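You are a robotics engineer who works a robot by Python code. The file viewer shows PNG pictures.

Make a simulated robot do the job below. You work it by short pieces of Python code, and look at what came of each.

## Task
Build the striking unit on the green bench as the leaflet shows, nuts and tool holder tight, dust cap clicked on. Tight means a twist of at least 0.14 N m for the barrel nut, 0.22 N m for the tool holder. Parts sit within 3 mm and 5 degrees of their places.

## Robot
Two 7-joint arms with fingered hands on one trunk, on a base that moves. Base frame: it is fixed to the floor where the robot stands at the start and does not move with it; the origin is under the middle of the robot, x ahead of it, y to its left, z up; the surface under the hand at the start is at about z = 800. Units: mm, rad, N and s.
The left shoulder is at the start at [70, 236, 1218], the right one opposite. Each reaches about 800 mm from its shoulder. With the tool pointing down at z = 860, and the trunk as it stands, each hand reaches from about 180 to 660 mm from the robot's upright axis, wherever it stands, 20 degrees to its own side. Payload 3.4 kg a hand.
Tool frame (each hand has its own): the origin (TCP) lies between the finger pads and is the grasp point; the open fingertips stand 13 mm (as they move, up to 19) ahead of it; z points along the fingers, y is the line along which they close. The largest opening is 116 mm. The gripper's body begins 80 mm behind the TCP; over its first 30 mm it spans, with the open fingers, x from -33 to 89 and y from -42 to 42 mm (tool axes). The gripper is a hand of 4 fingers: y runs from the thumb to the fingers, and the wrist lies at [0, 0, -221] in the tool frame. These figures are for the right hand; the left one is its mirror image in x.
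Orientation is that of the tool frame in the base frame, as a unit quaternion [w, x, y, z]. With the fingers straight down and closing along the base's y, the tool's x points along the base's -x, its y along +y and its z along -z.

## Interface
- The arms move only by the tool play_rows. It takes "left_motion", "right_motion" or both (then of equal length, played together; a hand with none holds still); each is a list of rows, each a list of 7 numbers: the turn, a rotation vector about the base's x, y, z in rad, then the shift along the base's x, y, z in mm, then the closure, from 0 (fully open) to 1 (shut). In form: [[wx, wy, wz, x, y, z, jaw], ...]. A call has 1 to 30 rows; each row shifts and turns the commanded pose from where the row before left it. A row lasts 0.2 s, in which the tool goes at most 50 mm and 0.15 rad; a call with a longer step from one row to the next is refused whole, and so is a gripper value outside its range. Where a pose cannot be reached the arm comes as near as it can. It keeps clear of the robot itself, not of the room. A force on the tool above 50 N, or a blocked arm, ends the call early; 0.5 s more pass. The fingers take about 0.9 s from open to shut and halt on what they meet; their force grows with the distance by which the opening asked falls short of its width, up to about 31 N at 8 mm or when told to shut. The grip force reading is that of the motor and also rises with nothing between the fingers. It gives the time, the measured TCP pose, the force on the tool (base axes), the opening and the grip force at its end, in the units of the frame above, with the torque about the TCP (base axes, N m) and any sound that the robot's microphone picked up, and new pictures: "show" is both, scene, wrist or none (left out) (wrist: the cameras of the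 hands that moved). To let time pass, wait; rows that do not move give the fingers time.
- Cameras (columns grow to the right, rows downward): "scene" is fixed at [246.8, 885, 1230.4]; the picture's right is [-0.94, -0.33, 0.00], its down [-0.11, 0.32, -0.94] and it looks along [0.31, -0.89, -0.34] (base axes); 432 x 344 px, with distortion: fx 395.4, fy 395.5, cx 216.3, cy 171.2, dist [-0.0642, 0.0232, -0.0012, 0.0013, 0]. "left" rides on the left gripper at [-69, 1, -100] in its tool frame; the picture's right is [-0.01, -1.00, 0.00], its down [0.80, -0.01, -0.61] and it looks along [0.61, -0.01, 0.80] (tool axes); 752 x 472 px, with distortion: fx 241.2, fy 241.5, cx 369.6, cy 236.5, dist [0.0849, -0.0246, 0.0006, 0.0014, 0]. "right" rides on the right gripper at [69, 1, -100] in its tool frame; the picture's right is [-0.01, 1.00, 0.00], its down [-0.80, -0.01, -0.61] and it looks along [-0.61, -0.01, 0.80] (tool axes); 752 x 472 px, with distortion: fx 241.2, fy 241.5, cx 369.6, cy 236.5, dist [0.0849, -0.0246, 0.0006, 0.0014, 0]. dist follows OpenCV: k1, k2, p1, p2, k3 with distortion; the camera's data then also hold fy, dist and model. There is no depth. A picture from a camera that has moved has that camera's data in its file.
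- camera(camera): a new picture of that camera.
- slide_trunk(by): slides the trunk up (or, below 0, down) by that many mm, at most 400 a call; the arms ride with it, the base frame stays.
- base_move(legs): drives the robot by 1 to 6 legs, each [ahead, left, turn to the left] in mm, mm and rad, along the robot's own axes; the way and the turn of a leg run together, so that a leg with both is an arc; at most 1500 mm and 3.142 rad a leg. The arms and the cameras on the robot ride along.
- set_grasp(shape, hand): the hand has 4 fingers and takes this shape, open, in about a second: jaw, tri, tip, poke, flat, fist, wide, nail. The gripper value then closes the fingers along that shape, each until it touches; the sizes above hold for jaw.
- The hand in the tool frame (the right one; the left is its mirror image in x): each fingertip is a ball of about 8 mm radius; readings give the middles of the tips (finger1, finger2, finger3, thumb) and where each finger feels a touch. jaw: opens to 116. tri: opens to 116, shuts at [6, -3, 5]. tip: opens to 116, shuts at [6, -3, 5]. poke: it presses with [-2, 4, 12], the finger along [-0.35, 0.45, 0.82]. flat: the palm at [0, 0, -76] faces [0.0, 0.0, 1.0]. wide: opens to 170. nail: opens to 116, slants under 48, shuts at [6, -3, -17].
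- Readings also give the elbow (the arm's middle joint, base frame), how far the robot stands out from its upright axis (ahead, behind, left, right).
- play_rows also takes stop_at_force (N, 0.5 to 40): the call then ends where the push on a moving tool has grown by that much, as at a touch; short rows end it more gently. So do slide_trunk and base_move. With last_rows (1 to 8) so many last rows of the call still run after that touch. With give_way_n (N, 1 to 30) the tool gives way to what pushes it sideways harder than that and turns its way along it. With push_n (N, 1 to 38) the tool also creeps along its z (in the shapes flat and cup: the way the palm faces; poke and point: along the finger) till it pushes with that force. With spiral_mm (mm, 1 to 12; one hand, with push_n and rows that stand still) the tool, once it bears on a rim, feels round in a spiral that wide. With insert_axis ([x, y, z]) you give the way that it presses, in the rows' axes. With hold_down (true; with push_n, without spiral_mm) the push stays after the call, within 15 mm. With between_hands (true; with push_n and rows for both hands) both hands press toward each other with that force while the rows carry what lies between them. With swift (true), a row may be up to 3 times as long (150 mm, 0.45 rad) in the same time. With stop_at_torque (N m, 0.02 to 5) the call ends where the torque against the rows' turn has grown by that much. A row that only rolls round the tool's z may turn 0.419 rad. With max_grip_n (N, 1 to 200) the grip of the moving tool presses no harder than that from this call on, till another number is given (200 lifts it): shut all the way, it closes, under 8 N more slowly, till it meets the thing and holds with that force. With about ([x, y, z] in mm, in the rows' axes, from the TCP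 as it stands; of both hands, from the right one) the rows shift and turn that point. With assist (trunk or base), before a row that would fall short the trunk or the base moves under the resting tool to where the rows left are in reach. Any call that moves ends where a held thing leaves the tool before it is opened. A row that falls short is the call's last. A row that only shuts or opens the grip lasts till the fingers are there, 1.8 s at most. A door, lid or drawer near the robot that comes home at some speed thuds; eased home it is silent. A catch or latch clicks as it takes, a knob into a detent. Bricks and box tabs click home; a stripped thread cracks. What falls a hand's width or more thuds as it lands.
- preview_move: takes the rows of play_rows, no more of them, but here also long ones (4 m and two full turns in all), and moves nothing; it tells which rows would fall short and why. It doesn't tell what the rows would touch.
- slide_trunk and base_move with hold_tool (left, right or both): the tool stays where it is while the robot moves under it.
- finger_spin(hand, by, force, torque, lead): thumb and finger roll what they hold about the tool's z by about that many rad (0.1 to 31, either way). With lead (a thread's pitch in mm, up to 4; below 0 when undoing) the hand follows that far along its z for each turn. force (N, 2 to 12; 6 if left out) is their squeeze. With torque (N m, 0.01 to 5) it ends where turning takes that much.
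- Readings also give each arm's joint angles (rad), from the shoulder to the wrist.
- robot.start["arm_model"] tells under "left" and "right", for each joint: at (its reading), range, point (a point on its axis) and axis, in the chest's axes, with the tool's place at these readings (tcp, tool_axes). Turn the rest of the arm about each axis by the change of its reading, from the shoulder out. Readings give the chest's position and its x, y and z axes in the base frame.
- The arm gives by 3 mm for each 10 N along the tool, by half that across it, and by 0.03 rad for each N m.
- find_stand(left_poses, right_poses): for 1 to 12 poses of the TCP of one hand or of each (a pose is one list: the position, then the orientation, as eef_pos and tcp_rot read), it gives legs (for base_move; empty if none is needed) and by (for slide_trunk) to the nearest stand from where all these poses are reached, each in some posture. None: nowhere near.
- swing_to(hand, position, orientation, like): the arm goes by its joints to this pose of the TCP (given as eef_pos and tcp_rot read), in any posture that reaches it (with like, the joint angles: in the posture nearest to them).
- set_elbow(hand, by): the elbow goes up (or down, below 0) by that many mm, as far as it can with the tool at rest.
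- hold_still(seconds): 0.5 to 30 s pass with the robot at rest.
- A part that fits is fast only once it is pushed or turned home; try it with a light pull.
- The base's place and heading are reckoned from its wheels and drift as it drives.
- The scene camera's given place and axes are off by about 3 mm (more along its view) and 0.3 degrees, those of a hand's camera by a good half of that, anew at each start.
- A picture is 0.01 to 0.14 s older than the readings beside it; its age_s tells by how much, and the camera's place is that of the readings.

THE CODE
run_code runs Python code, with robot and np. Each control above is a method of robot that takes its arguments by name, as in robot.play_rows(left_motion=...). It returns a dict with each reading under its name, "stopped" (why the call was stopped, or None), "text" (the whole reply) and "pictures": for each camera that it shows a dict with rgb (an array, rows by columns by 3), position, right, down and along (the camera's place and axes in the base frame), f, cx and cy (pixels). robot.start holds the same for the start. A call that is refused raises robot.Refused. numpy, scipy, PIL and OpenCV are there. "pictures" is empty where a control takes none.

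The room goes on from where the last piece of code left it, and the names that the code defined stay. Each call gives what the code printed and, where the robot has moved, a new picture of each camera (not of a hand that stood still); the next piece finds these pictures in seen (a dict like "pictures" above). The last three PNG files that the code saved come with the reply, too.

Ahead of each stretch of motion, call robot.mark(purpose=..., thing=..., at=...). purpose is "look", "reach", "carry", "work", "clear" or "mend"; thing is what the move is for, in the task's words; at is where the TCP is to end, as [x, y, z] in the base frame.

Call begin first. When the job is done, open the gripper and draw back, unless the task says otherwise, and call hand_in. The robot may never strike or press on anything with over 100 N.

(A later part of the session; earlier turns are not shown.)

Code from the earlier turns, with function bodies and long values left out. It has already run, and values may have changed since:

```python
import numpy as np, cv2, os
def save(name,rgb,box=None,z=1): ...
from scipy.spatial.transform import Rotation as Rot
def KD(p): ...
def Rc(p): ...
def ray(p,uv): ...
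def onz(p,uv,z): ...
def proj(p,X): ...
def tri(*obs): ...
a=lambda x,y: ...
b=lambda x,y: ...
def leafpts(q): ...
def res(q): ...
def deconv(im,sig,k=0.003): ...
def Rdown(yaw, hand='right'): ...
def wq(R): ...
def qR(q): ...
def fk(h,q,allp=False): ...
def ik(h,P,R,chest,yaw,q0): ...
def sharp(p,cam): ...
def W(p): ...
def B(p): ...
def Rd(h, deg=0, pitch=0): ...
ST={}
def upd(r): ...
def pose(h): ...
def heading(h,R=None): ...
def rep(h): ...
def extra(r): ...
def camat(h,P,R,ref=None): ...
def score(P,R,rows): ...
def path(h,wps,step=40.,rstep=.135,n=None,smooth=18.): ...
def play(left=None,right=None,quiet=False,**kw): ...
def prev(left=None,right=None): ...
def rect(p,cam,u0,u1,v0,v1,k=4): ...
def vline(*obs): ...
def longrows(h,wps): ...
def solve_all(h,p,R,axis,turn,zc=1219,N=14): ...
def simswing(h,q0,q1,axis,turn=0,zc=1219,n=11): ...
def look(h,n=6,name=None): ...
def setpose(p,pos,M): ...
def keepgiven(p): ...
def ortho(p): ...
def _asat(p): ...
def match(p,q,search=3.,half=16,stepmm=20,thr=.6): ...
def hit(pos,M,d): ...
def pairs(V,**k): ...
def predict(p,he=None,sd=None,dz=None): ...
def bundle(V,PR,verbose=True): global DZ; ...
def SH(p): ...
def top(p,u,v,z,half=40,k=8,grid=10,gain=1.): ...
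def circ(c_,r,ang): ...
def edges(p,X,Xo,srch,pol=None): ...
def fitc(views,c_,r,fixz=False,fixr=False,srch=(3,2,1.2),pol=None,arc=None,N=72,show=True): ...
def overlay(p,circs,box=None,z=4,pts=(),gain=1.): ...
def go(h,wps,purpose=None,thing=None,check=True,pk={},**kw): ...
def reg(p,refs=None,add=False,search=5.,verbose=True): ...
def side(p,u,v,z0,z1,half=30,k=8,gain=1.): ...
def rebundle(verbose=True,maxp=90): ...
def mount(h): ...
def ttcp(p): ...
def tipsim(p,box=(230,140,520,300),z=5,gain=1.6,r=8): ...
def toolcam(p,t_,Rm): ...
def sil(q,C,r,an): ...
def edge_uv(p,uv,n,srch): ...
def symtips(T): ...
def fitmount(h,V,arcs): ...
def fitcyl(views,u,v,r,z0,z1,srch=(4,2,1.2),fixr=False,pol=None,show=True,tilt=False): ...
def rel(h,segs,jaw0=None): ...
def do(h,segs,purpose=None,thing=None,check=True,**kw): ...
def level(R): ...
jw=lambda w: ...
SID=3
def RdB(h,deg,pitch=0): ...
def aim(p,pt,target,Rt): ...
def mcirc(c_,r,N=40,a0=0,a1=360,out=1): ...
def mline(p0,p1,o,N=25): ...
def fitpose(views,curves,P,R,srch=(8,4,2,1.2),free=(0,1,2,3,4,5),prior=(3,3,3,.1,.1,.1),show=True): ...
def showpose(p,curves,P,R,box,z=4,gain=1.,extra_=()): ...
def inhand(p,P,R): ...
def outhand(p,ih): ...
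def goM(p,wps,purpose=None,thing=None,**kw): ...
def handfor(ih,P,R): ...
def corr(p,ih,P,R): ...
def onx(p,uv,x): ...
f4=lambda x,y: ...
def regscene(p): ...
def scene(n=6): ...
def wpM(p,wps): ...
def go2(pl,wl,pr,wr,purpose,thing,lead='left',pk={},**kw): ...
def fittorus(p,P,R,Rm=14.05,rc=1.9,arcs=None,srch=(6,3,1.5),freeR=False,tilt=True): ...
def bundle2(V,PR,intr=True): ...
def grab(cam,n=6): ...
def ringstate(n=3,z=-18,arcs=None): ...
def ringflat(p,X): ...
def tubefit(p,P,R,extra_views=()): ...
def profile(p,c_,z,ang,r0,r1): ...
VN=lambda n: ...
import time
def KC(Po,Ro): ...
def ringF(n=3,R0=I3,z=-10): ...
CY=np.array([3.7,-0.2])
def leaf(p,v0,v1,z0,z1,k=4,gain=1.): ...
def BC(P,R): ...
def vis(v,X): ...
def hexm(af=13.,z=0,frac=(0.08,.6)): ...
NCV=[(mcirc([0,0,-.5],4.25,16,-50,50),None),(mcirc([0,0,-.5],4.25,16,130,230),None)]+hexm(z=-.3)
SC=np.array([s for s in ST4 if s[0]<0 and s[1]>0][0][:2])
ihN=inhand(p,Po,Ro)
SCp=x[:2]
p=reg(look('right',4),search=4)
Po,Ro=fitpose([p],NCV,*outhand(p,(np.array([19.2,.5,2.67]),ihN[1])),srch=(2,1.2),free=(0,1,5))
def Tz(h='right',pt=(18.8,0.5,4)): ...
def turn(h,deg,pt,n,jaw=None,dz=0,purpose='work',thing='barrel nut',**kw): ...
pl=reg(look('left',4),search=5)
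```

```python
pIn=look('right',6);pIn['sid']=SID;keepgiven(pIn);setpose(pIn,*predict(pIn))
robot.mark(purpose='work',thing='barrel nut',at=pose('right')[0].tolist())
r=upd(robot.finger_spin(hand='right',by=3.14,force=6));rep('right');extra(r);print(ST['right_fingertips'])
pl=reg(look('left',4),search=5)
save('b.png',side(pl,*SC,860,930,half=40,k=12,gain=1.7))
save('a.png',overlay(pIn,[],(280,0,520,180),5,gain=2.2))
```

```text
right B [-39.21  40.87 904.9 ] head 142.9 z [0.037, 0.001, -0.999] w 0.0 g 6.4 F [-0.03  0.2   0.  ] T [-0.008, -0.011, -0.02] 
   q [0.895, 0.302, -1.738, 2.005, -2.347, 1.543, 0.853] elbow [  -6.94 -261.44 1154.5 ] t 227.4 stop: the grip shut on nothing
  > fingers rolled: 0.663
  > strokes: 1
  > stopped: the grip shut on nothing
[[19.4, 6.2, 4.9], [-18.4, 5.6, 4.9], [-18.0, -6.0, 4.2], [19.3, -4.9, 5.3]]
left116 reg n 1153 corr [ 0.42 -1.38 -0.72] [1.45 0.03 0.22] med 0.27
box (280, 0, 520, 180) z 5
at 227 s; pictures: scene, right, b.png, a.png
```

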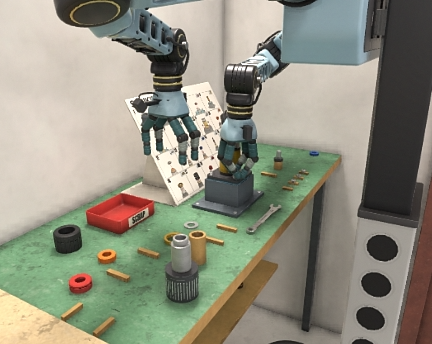

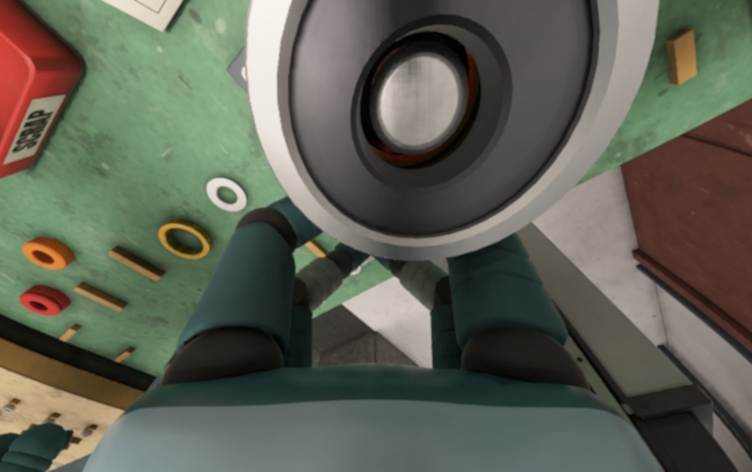

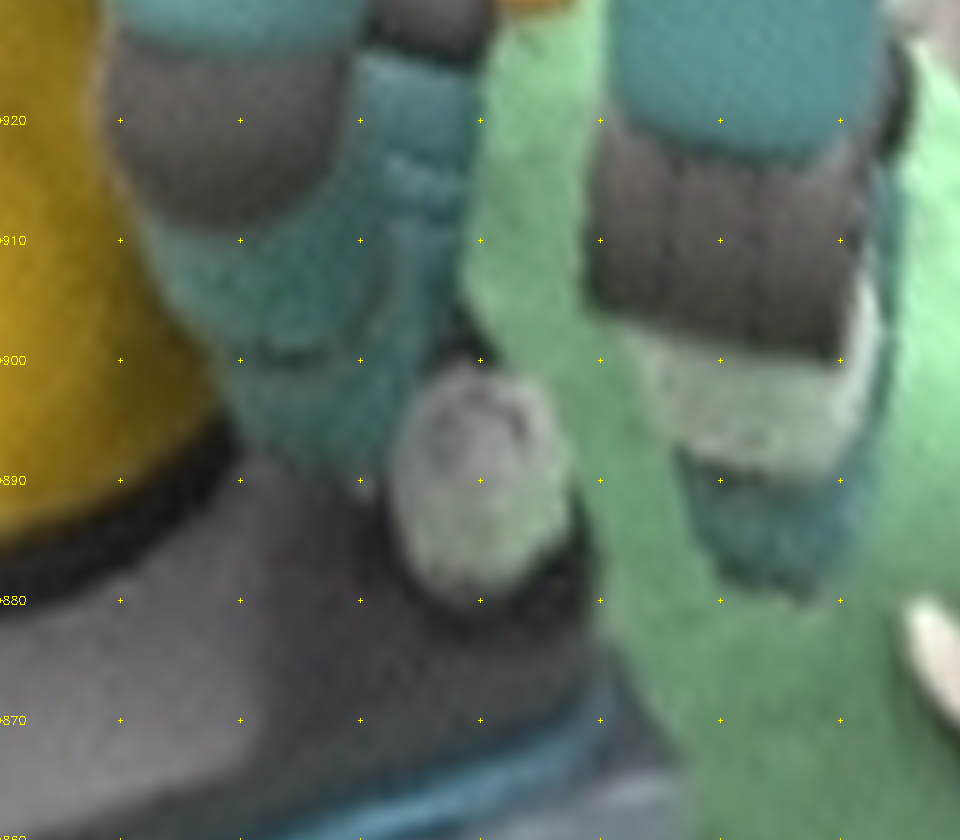

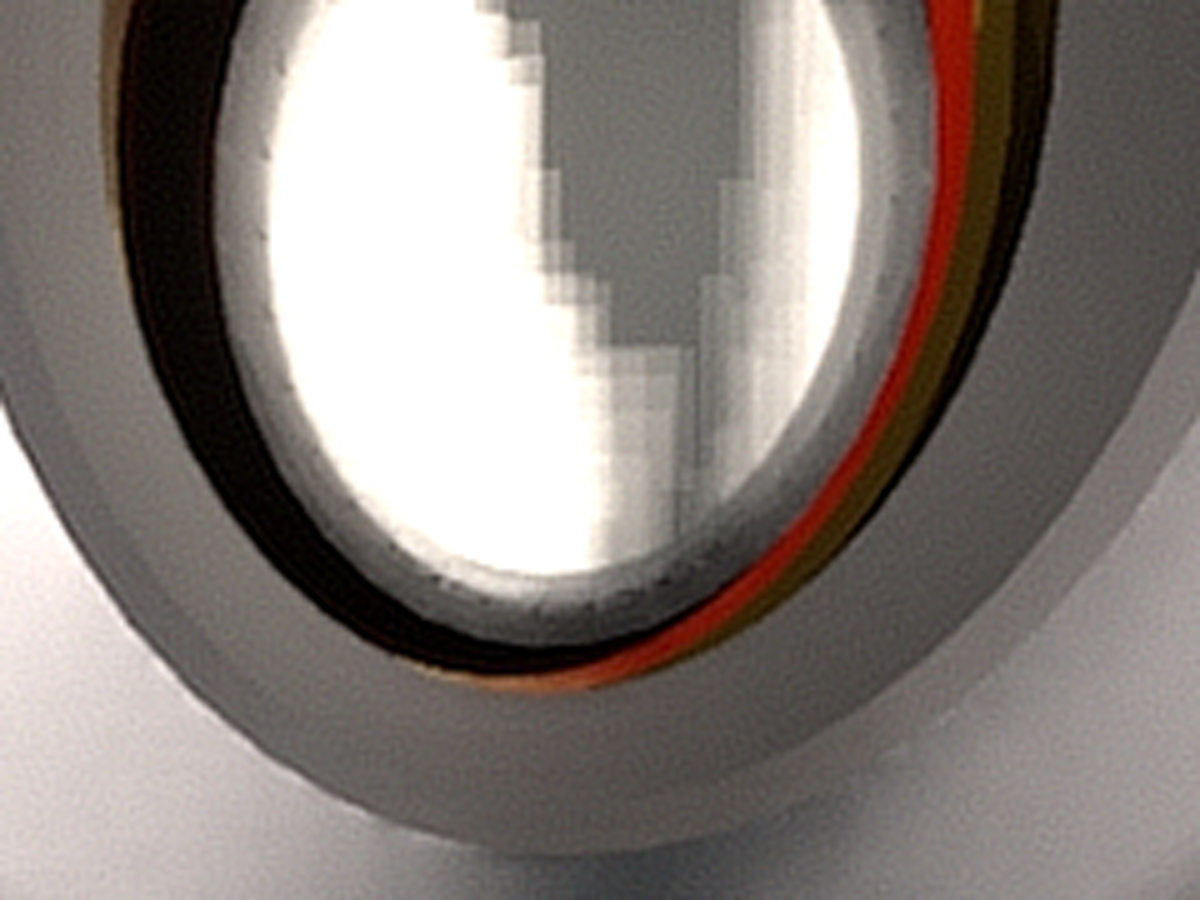

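```python
r=go('right',[((-43,42,907),Rd('right',150),jw(20)),((-50.0,40.7,903),Rd('right',166),jw(22))],'mend','barrel nut',pk=dict(smooth=3.))
r=do('right',[((0,0,0),None,None,1)])
p=reg(look('right',6),search=5);pl=reg(look('left',4),search=5);P,R=ttcp(p);print(P+R.apply([18.8,.3,5]),ST['right_fingertips'])
save('a.png',overlay(p,[(*SCp,893.4,3.3),(*SCp,883,4)],(335,135,415,205),14,gain=1.5))
save('b.png',side(pl,*CY,830,970,half=70,k=7,gain=1.5))
```

```text
right B [-49.47  41.65 902.2 ] head 166.0 z [-0.004, -0.002, -1.0] w 21.8 g 0.1 F [-0.53  0.12  0.2 ] T [0.02, 0.003, -0.02] 
   q [0.963, 0.286, -1.803, 2.004, -2.269, 1.487, 0.494] elbow [   0.77 -258.99 1169.1 ] t 228.9 stop: None
  > right joints allow a turn about the tool's z of: [2.967, -3.84]
right B [-49.48  41.75 902.2 ] head 166.1 z [-0.004, -0.002, -1.0] w 21.8 g 0.0 F [ 0.56  0.29 -0.3 ] T [0.056, 0.029, 0.0] 
   q [0.963, 0.286, -1.803, 2.004, -2.269, 1.487, 0.492] elbow [   0.77 -258.99 1169.1 ] t 229.2 stop: None
  > right joints allow a turn about the tool's z of: [2.967, -3.84]
right117 reg n 455 corr [2.95 2.29 0.51] [1.53 1.21 1.48] med 0.27
left118 reg n 972 corr [ 0.37 -1.37 -0.76] [ 1.35 -0.1   0.21] med 0.28
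[-30.22  37.2  898.87] [[19.3, 18.8, 5.1], [-18.7, 19.5, 5.2], [-18.1, -18.9, 4.0], [19.4, -19.4, 5.1]]
box (335, 135, 415, 205) z 14
at 229 s; pictures: scene, right, a.png, b.png
```

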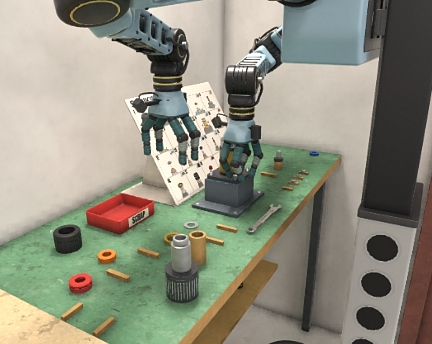

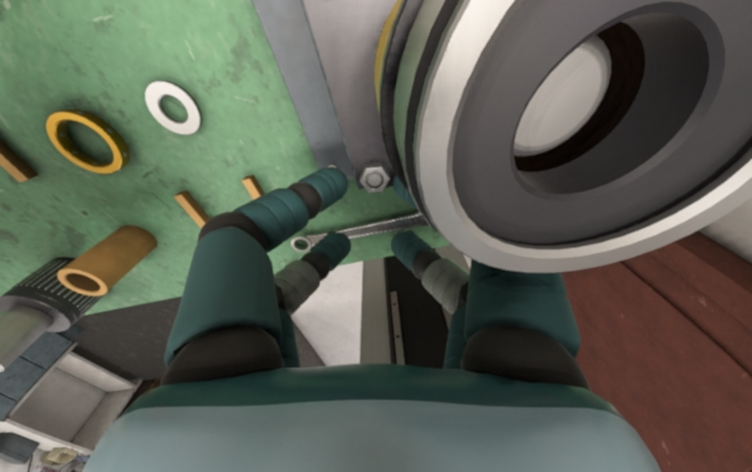

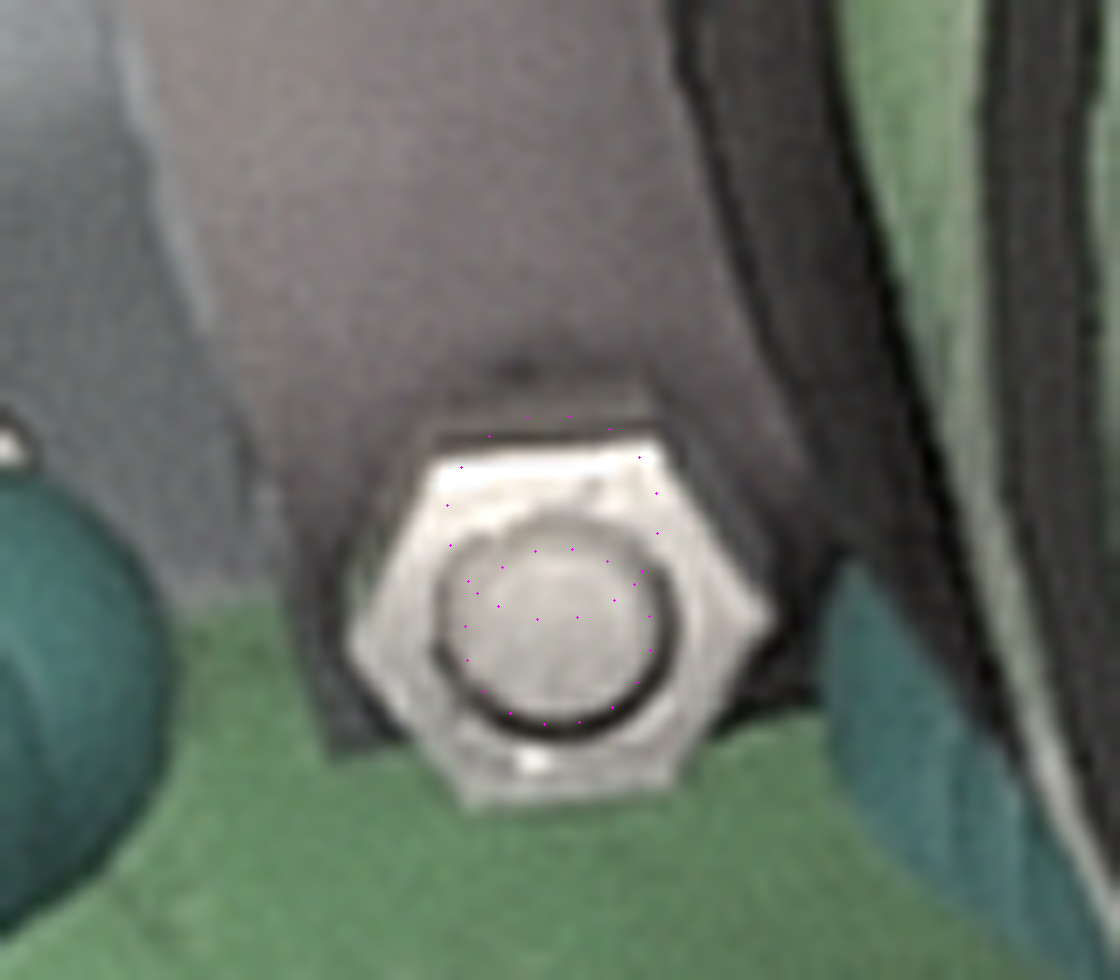

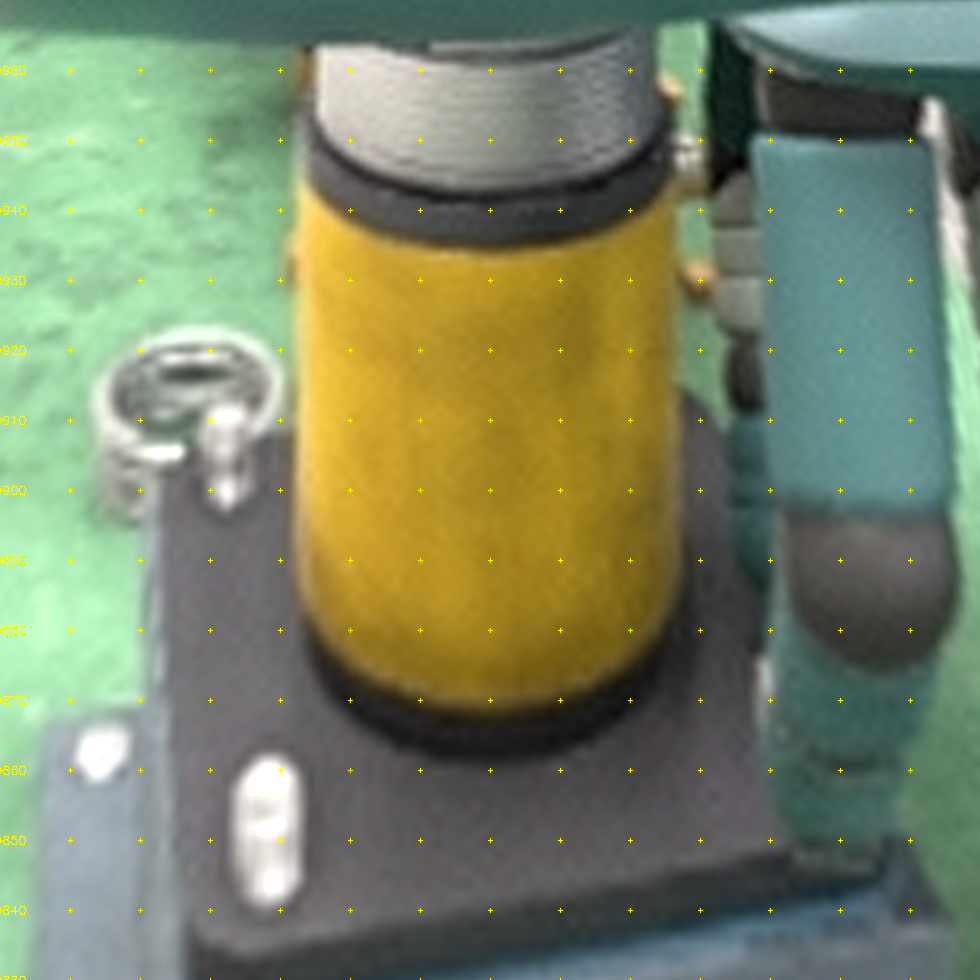

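```python
def hexall(z=-.3,af=13.):
    Rc_=af/np.sqrt(3);out=[]
    for k in range(6):
        a0,a1=np.radians(60*k),np.radians(60*k+60);A=np.array([np.cos(a0),np.sin(a0),0])*Rc_;Bq=np.array([np.cos(a1),np.sin(a1),0])*Rc_;n=(A+Bq)/np.linalg.norm(A+Bq)
        out.append((mline(A+(Bq-A)*.15+[0,0,z],A+(Bq-A)*.85+[0,0,z],n,8),None))
    return out
HEX=hexall()
def nutfit(p,S,z0,show=True):
    """stud tip from this view, then the nut's height and yaw"""
    g=cv2.GaussianBlur(SH(p).astype(np.float32).mean(2),(0,0),.6);best=[]
    sm=lambda X:cv2.remap(g,*[a.astype(np.float32)[None] for a in proj(p,W(X)).T],cv2.INTER_LINEAR)[0]
    Xe=np.concatenate([c[0][0] for c in HEX]);Ne=np.concatenate([c[0][1]-c[0][0] for c in HEX])*2
    for yw in range(0,60,2):
        Rz=Rot.from_euler('z',yw,degrees=True)
        for z in np.arange(z0-2,z0+1.1,.5):
            for du in(-.6,0,.6):
                for dv in(-.6,0,.6):
                    o=np.r_[S+[du,dv],z];best.append((float((sm(o+Rz.apply(Xe-.45*Ne))-sm(o+Rz.apply(Xe+.45*Ne))).mean()),yw,z,du,dv))
    _,yw,z,du,dv=max(best)
    Pn_,Rn_=fitpose([p],HEX,np.r_[S+[du,dv],z],Rot.from_euler('z',yw,degrees=True),srch=(1.2,1.),free=(0,1,5),show=False)
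    st=fitc([p],np.r_[S,893.4],3.2,fixz=True,srch=(1.3,1.),arc=(0,100),fixr=True,show=False)
    C=B(p['position']);dd=(Pn_-C)/(Pn_-C)[2];e=dd[:2]/np.linalg.norm(dd[:2]);zz=z+((st[:2]-Pn_[:2])@e)/(dd[:2]@e)
    yaw=Rn_.as_euler('xyz',degrees=True)[2]%60
    if show: print('stud',st[:2],'nut top %.2f'%zz,'corner yaw %.1f'%yaw)
    return st[:2],zz,yaw,Pn_,Rn_
st,zz,yaw,Pn_,Rn_=nutfit(p,SCp,893.4)
PT=np.array([19.0,0,5.]);hd=yaw+120;Rt=RdB('right',hd,0);d,w=aim(p,PT,np.r_[st,892.7],Rt);print(hd,d)
r=do('right',[(d,w,jw(20),4),((0,0,0),None,None,1)],'reach','barrel nut')
def rowsturn(deg,n,j): return [[0,0,float(np.radians(deg)/n),0,0,0,j] for _ in range(n)]
Z=lambda j,n=1:[[0,0,0,0,0,0,j] for _ in range(n)]
ab=pose('right')[1].apply([19,0,0]).tolist();jc=jw(5)
robot.mark(purpose='work',thing='barrel nut',at=pose('right')[0].tolist())
try:
    r=play(right=Z(jc)+rowsturn(106-hd,2,jc)+Z(jc,2),about=ab,max_grip_n=12)
except robot.Refused as e: print('refused',e)
print(ST['right_fingertips'],Tz())
```

```text
stud [-31.14  35.41] nut top 893.55 corner yaw 20.8
140.837326744045 [ 2.5   5.38 -6.25]
right B [-46.31  45.91 896.8 ] head 140.5 z [-0.002, 0.001, -1.0] w 21.1 g 0.1 F [-0.13 -0.43  0.9 ] T [0.005, 0.031, 0.01] 
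   q [0.867, 0.284, -1.731, 1.969, -2.332, 1.532, 0.874] elbow [ -13.21 -256.48 1151.2 ] t 230.6 stop: None
  > right joints allow a turn about the tool's z of: [2.618, -4.363]
refused row 2 steps farther than a row can; nothing moved
[[19.5, 18.1, 4.1], [-19.4, 18.4, 4.8], [-19.0, -18.3, 4.2], [19.4, -19.4, 5.1]] 0.017701903195667355
at 231 s; pictures: scene, right
```

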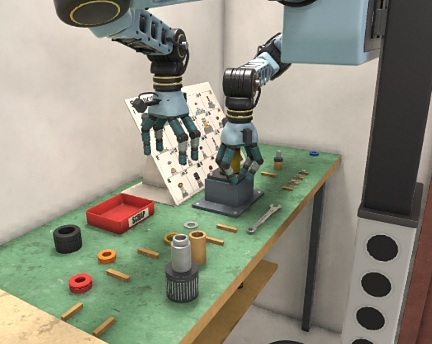

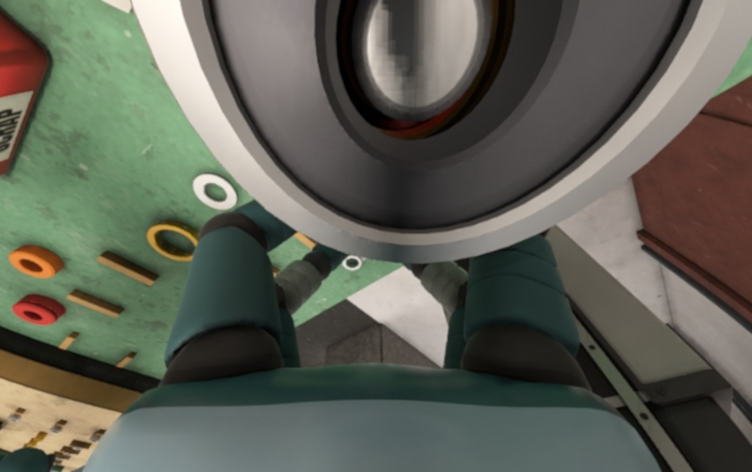

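```python
r=play(right=Z(jc)+rowsturn(106-140.5,5,jc)+Z(jc,2),about=ab,max_grip_n=12)
print(ST['right_fingertips'],Tz())
p=reg(look('right',6),search=5);P,R=ttcp(p);print(P+R.apply(PT))
save('a.png',overlay(p,[(*SCp,893.4,3.3),(*SCp,883,4)],(335,145,415,215),14,gain=1.5))
```

```text
right B [-38.    52.21 900.5 ] head 106.5 z [0.003, -0.007, -1.0] w 7.7 g 10.8 F [-1.72 -2.51  8.7 ] T [-0.192, -0.001, -0.03] 
   q [0.754, 0.269, -1.611, 1.932, -2.402, 1.621, 1.375] elbow [ -32.86 -247.7  1130.8 ] t 233.1 stop: None
  > right_touch: [[17.9, 5.4, 10.1], -, -, [18.6, -5.0, 9.3]]
  > right joints allow a turn about the tool's z of: [1.92, -4.887]
[[18.3, 5.9, 1.7], [-19.0, 5.4, 2.1], [-19.5, -6.6, 2.0], [19.8, -6.5, 1.9]] 0.013583401092821842
right119 reg n 409 corr [ 4.11 -0.06  1.12] [ 0.53 -0.18  1.37] med 0.32
[-30.33  35.42 896.33]
box (335, 145, 415, 215) z 14
at 233 s; pictures: scene, right, a.png
```

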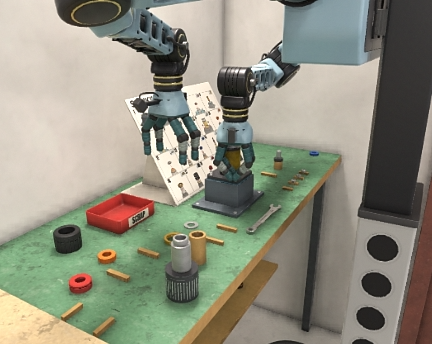

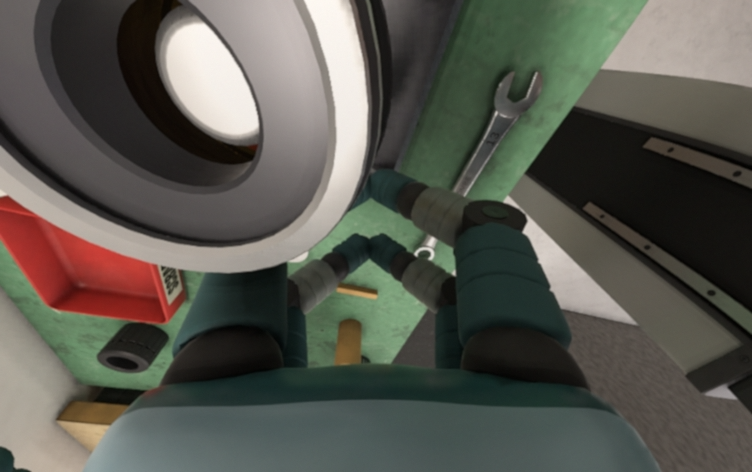

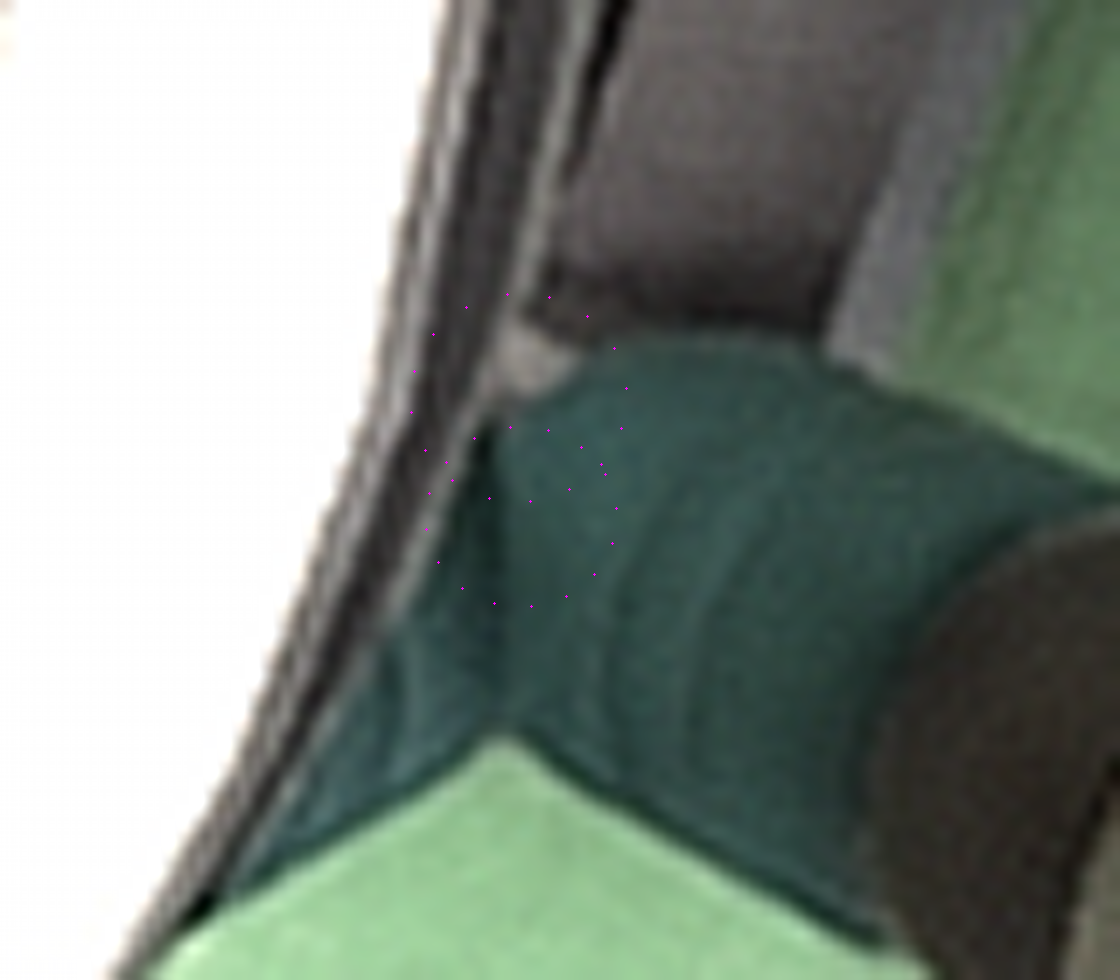

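```python
ab=pose('right')[1].apply([19,0,0]).tolist();jo=jw(21)
robot.mark(purpose='reach',thing='barrel nut',at=W([-50,40.7,896]).tolist())
r=play(right=Z(jo)+rowsturn(60,7,jo)+Z(jo,1),about=ab)
p=reg(look('right',6),search=5);P,R=ttcp(p);print(P+R.apply(PT),ST['right_fingertips'])
st,zz,yaw,Pn_,Rn_=nutfit(p,SCp,893.4)
save('a.png',showpose(p,HEX,Pn_,Rn_,(335,145,415,215),14,gain=1.5,extra_=[(*st,893.4,3.2)]))
```

```text
right B [-50.21  38.09 895.5 ] head 166.1 z [0.006, 0.004, -1.0] w 20.7 g 0.1 F [0.26 0.25 0.2 ] T [0.02, 0.003, 0.0] 
   q [0.958, 0.295, -1.82, 2.004, -2.293, 1.47, 0.496] elbow [   3.27 -259.39 1170.9 ] t 237.3 stop: None
  > right joints allow a turn about the tool's z of: [2.967, -3.84]
right120 reg n 455 corr [ 3.74  1.38 -0.66] [ 0.37  0.46 -2.6 ] med 0.29
[-30.64  35.22 892.99] [[19.5, 19.0, 5.3], [-19.1, 17.7, 4.8], [-18.5, -18.9, 4.9], [18.4, -19.2, 4.9]]
stud [-31.13  35.31] nut top 893.46 corner yaw 47.0
box (335, 145, 415, 215) z 14
at 237 s; pictures: scene, right, a.png
```

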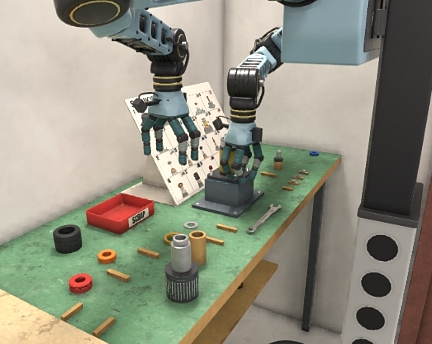

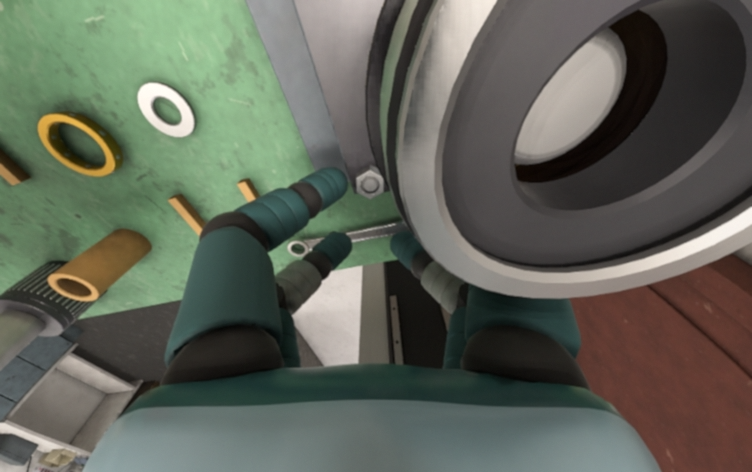

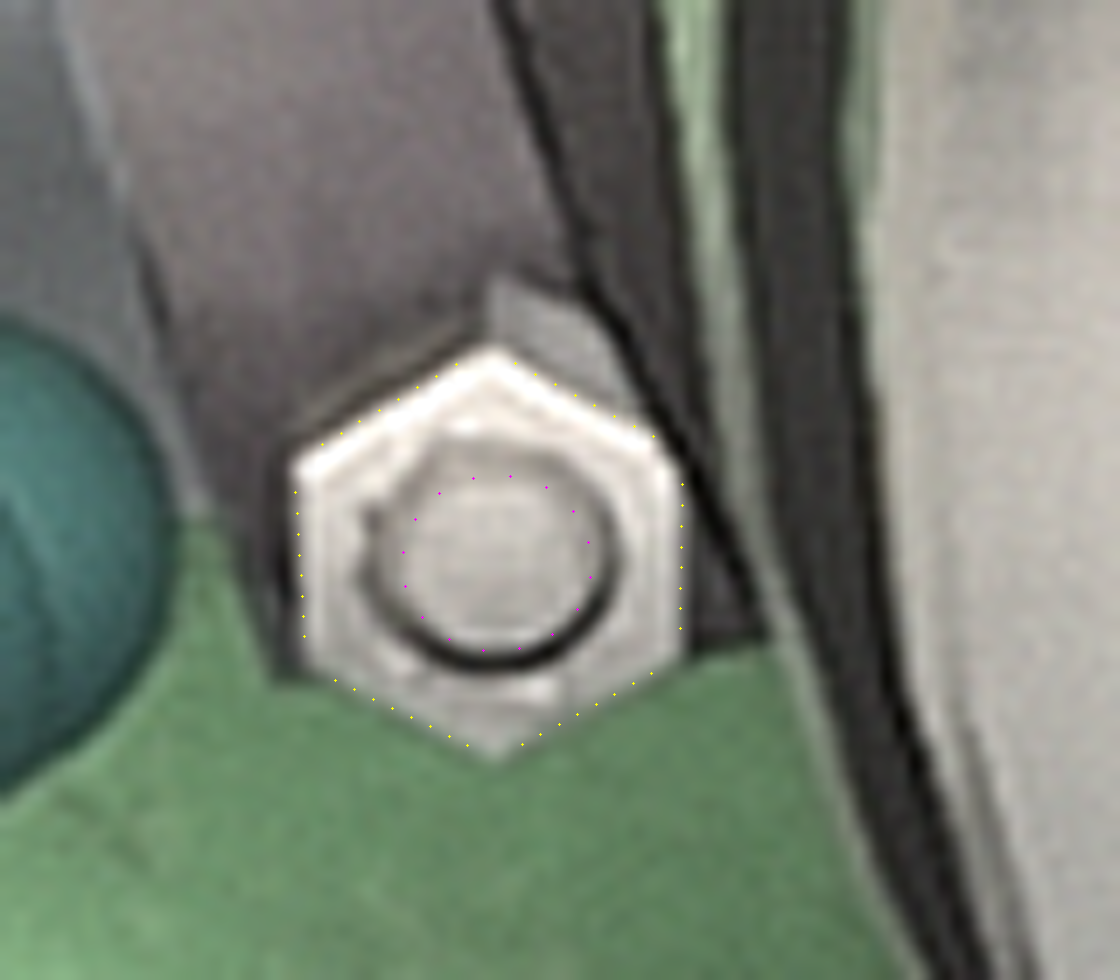

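```python
r=do('right',[((-0.5,0.1,0),None,jw(17),1),((0,0,0),None,None,5)],'reach','barrel nut',push_n=2.5)
p=reg(look('right',4),search=4);P,R=ttcp(p);print(P+R.apply(PT),ST['right_fingertips'])
zf=pose('right')[0][2]
r=do('right',[((0,0,0),None,jw(9),1),((0,0,0),None,None,2)],'reach','barrel nut',max_grip_n=6)
p=reg(look('right',4),search=4);P,R=ttcp(p);print(P+R.apply(PT),ST['right_fingertips'])
save('a.png',overlay(p,[(*st,893.4,3.2)],(335,145,415,215),14,gain=1.5))
```

```text
right B [-51.12  39.36 894.5 ] head 166.1 z [0.008, 0.002, -1.0] w 16.4 g 0.0 F [ 0.5  -1.24  3.3 ] T [-0.053, -0.049, 0.01] 
   q [0.955, 0.291, -1.826, 1.995, -2.299, 1.464, 0.496] elbow [   0.51 -258.01 1167.5 ] t 238.7 stop: None
  > right joints allow a turn about the tool's z of: [2.967, -3.84]
right121 reg n 436 corr [ 2.78  1.97 -0.61] [-0.16  0.58 -0.51] med 0.27
[-30.99  35.17 890.11] [[18.5, 17.5, 4.2], [-19.2, 15.3, 4.8], [-18.7, -15.6, 5.0], [18.7, -16.6, 4.3]]
right B [-50.37  38.47 893.1 ] head 166.1 z [0.006, 0.002, -1.0] w 10.7 g 6.1 F [-0.85  0.27 -0.3 ] T [0.025, 0.034, 0.02] 
   q [0.953, 0.291, -1.827, 1.993, -2.3, 1.463, 0.496] elbow [   0.51 -258.01 1167.5 ] t 240.1 stop: None
  > right_touch: [[19.0, 5.3, 3.0], -, -, [19.2, -7.6, 4.7]]
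  > right joints allow a turn about the tool's z of: [2.967, -3.84]
right122 reg n 444 corr [2.02 1.73 0.45] [ 0.01 -0.64  0.42] med 0.25
[-31.08  35.47 889.09] [[19.4, 12.3, 2.8], [-19.0, 6.3, 1.9], [-19.0, -7.0, 1.9], [18.9, -11.2, 3.7]]
box (335, 145, 415, 215) z 14
at 240 s; pictures: scene, right, a.png
```

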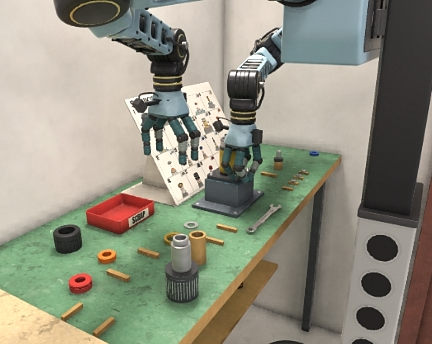

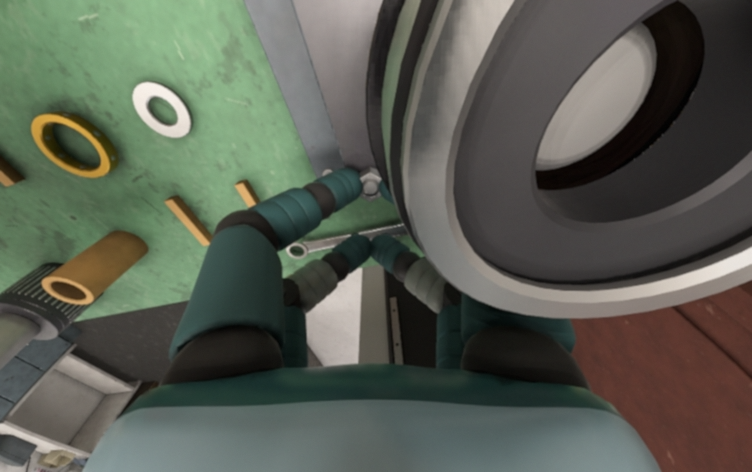

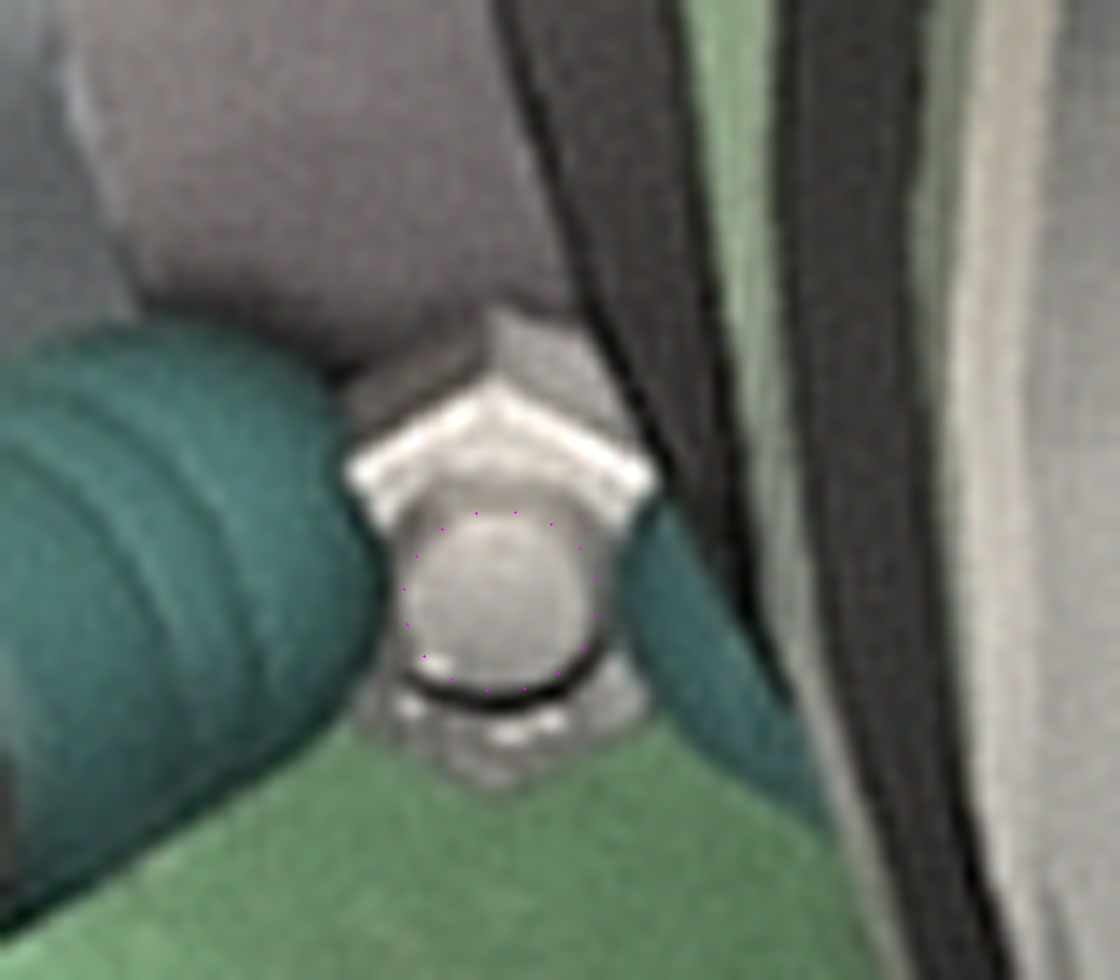

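```python
print(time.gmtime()[3:6]);rep('right')
ab=pose('right')[1].apply([19,0,0]).tolist();j9=jw(9);jo=jw(19)
robot.mark(purpose='work',thing='barrel nut',at=pose('right')[0].tolist())
rows=rowsturn(-60,7,j9)+Z(j9)+[[0,0,0,0,0,2.0,jo]]+Z(jo)+rowsturn(60,7,jo)+Z(jo)+Z(1.)+Z(1.)
r=play(right=rows,about=ab,max_grip_n=8)
p=reg(look('right',4),search=4);P,R=ttcp(p);print(P+R.apply(PT),ST['right_fingertips'])
save('a.png',overlay(p,[(*st,893.4,3.2)],(335,145,415,215),14,gain=1.5))
```

```text
(13, 26, 53)
right B [-50.37  38.47 893.1 ] head 166.1 z [0.006, 0.002, -1.0] w 10.7 g 6.1 F [-0.85  0.27 -0.3 ] T [0.025, 0.034, 0.02] 
   q [0.953, 0.291, -1.827, 1.993, -2.3, 1.463, 0.496] elbow [   0.51 -258.01 1167.5 ] t 240.1 stop: None
right B [-49.72  38.17 894.1 ] head 166.1 z [0.006, 0.002, -1.0] w 3.0 g 3.9 F [ 0.41  0.57 -0.1 ] T [-0.011, 0.008, -0.01] 
   q [0.953, 0.291, -1.824, 1.997, -2.297, 1.464, 0.494] elbow [   0.51 -258.01 1167.5 ] t 245.6 stop: None
  > right_touch: [[17.7, 5.4, 5.1], -, -, [19.1, -6.6, 4.7]]
  > right joints allow a turn about the tool's z of: [2.967, -3.84]
right123 reg n 445 corr [ 3.96  1.78 -1.  ] [ 1.47  0.46 -0.84] med 0.27
[-31.21  35.44 890.43] [[19.5, 12.4, 5.0], [-18.4, 5.9, 4.1], [-18.7, -5.5, 5.0], [19.3, -12.1, 5.1]]
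box (335, 145, 415, 215) z 14
at 246 s; pictures: scene, right, a.png
```

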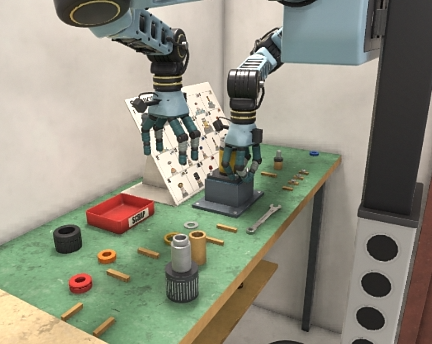

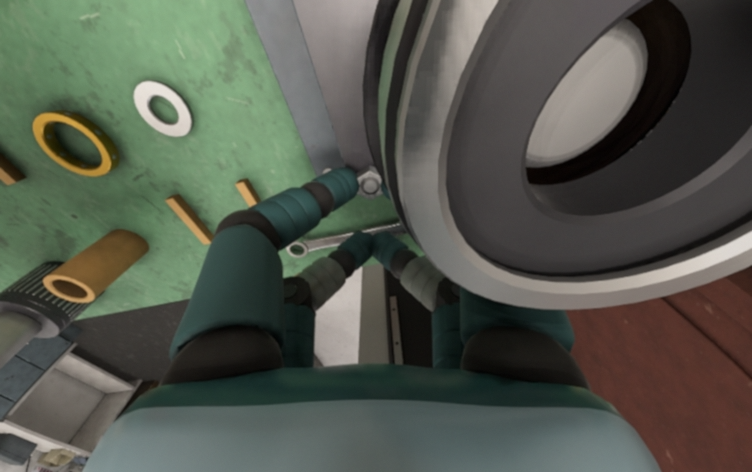

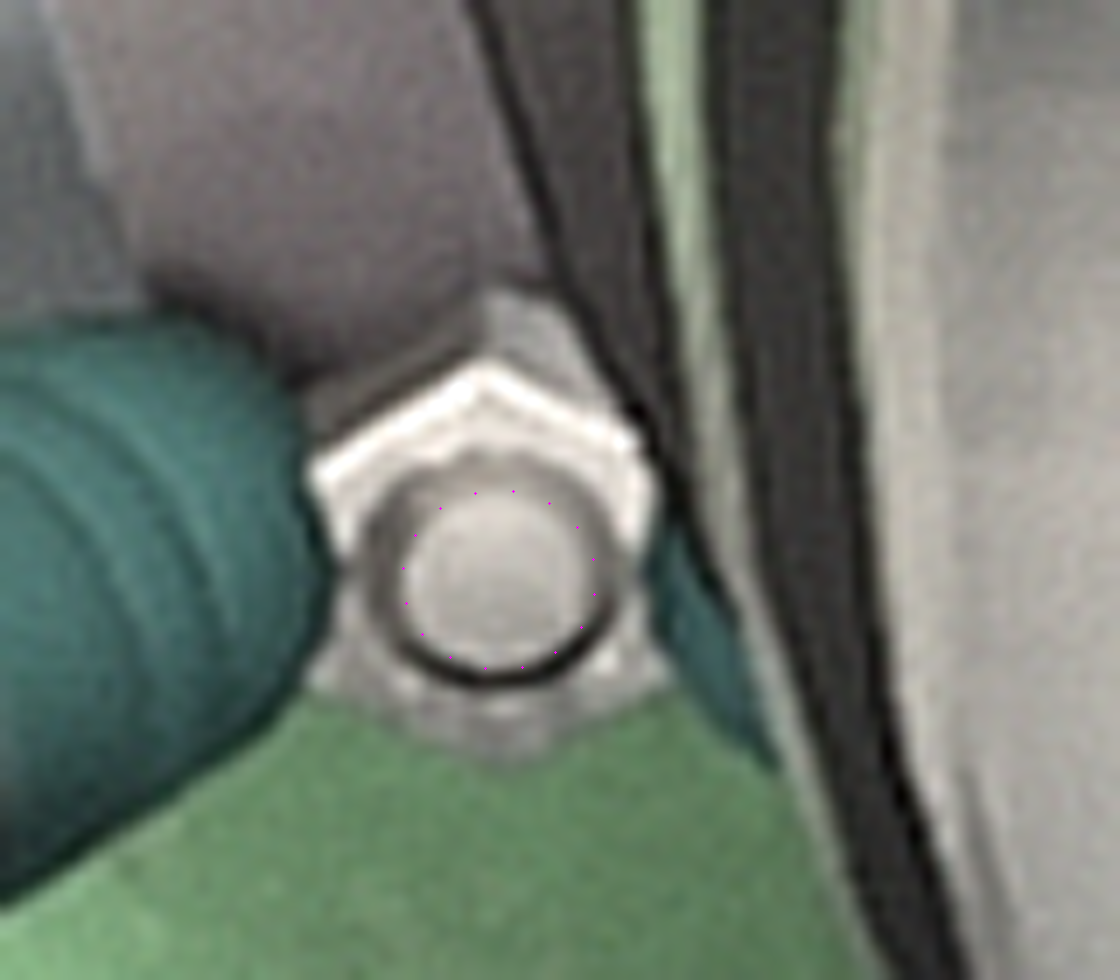

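```python
def cyc(n=2,deg=60,dz=0,k=4):
    rows=[]
    for i in range(n): rows+=rowsturn(-deg,k,1.)+Z(1.)+Z(jo)+rowsturn(deg,k,jo)+Z(jo)+Z(1.)
    rows[k+2][5]+=dz
    ab=pose('right')[1].apply([19.2,0,0]).tolist();robot.mark(purpose='work',thing='barrel nut',at=pose('right')[0].tolist())
    return play(right=rows,about=ab,max_grip_n=9,swift=True)
r=cyc(2,dz=.5)
p=reg(look('right',4),search=4);P,R=ttcp(p);print(P+R.apply(PT),ST['right_fingertips']);o=nutfit(p,SCp,893.)
save('a.png',showpose(p,HEX,o[3],o[4],(335,145,415,215),14,gain=1.5,extra_=[(*o[0],893.4,3.2)]))
```

```text
right B [-49.42  38.21 893.9 ] head 166.1 z [0.004, 0.004, -1.0] w 4.2 g 1.3 F [-0.34  0.86 -1.3 ] T [-0.008, -0.011, -0.01] 
   q [0.955, 0.291, -1.824, 1.995, -2.297, 1.464, 0.497] elbow [   0.51 -258.01 1167.5 ] t 253.3 stop: None
  > right_touch: [[18.5, 5.6, 4.5], -, -, [18.8, -6.7, 5.4]]
  > right joints allow a turn about the tool's z of: [2.967, -3.84]
right124 reg n 457 corr [ 3.91  1.79 -0.78] [ 1.42  0.3  -0.78] med 0.27
[-30.88  35.42 890.34] [[19.1, 10.6, 4.4], [-18.4, 5.9, 4.1], [-18.8, -7.3, 4.8], [18.3, -12.9, 3.9]]
stud [-30.94  35.45] nut top 892.99 corner yaw 53.1
box (335, 145, 415, 215) z 14
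at 253 s; pictures: scene, a.png
```

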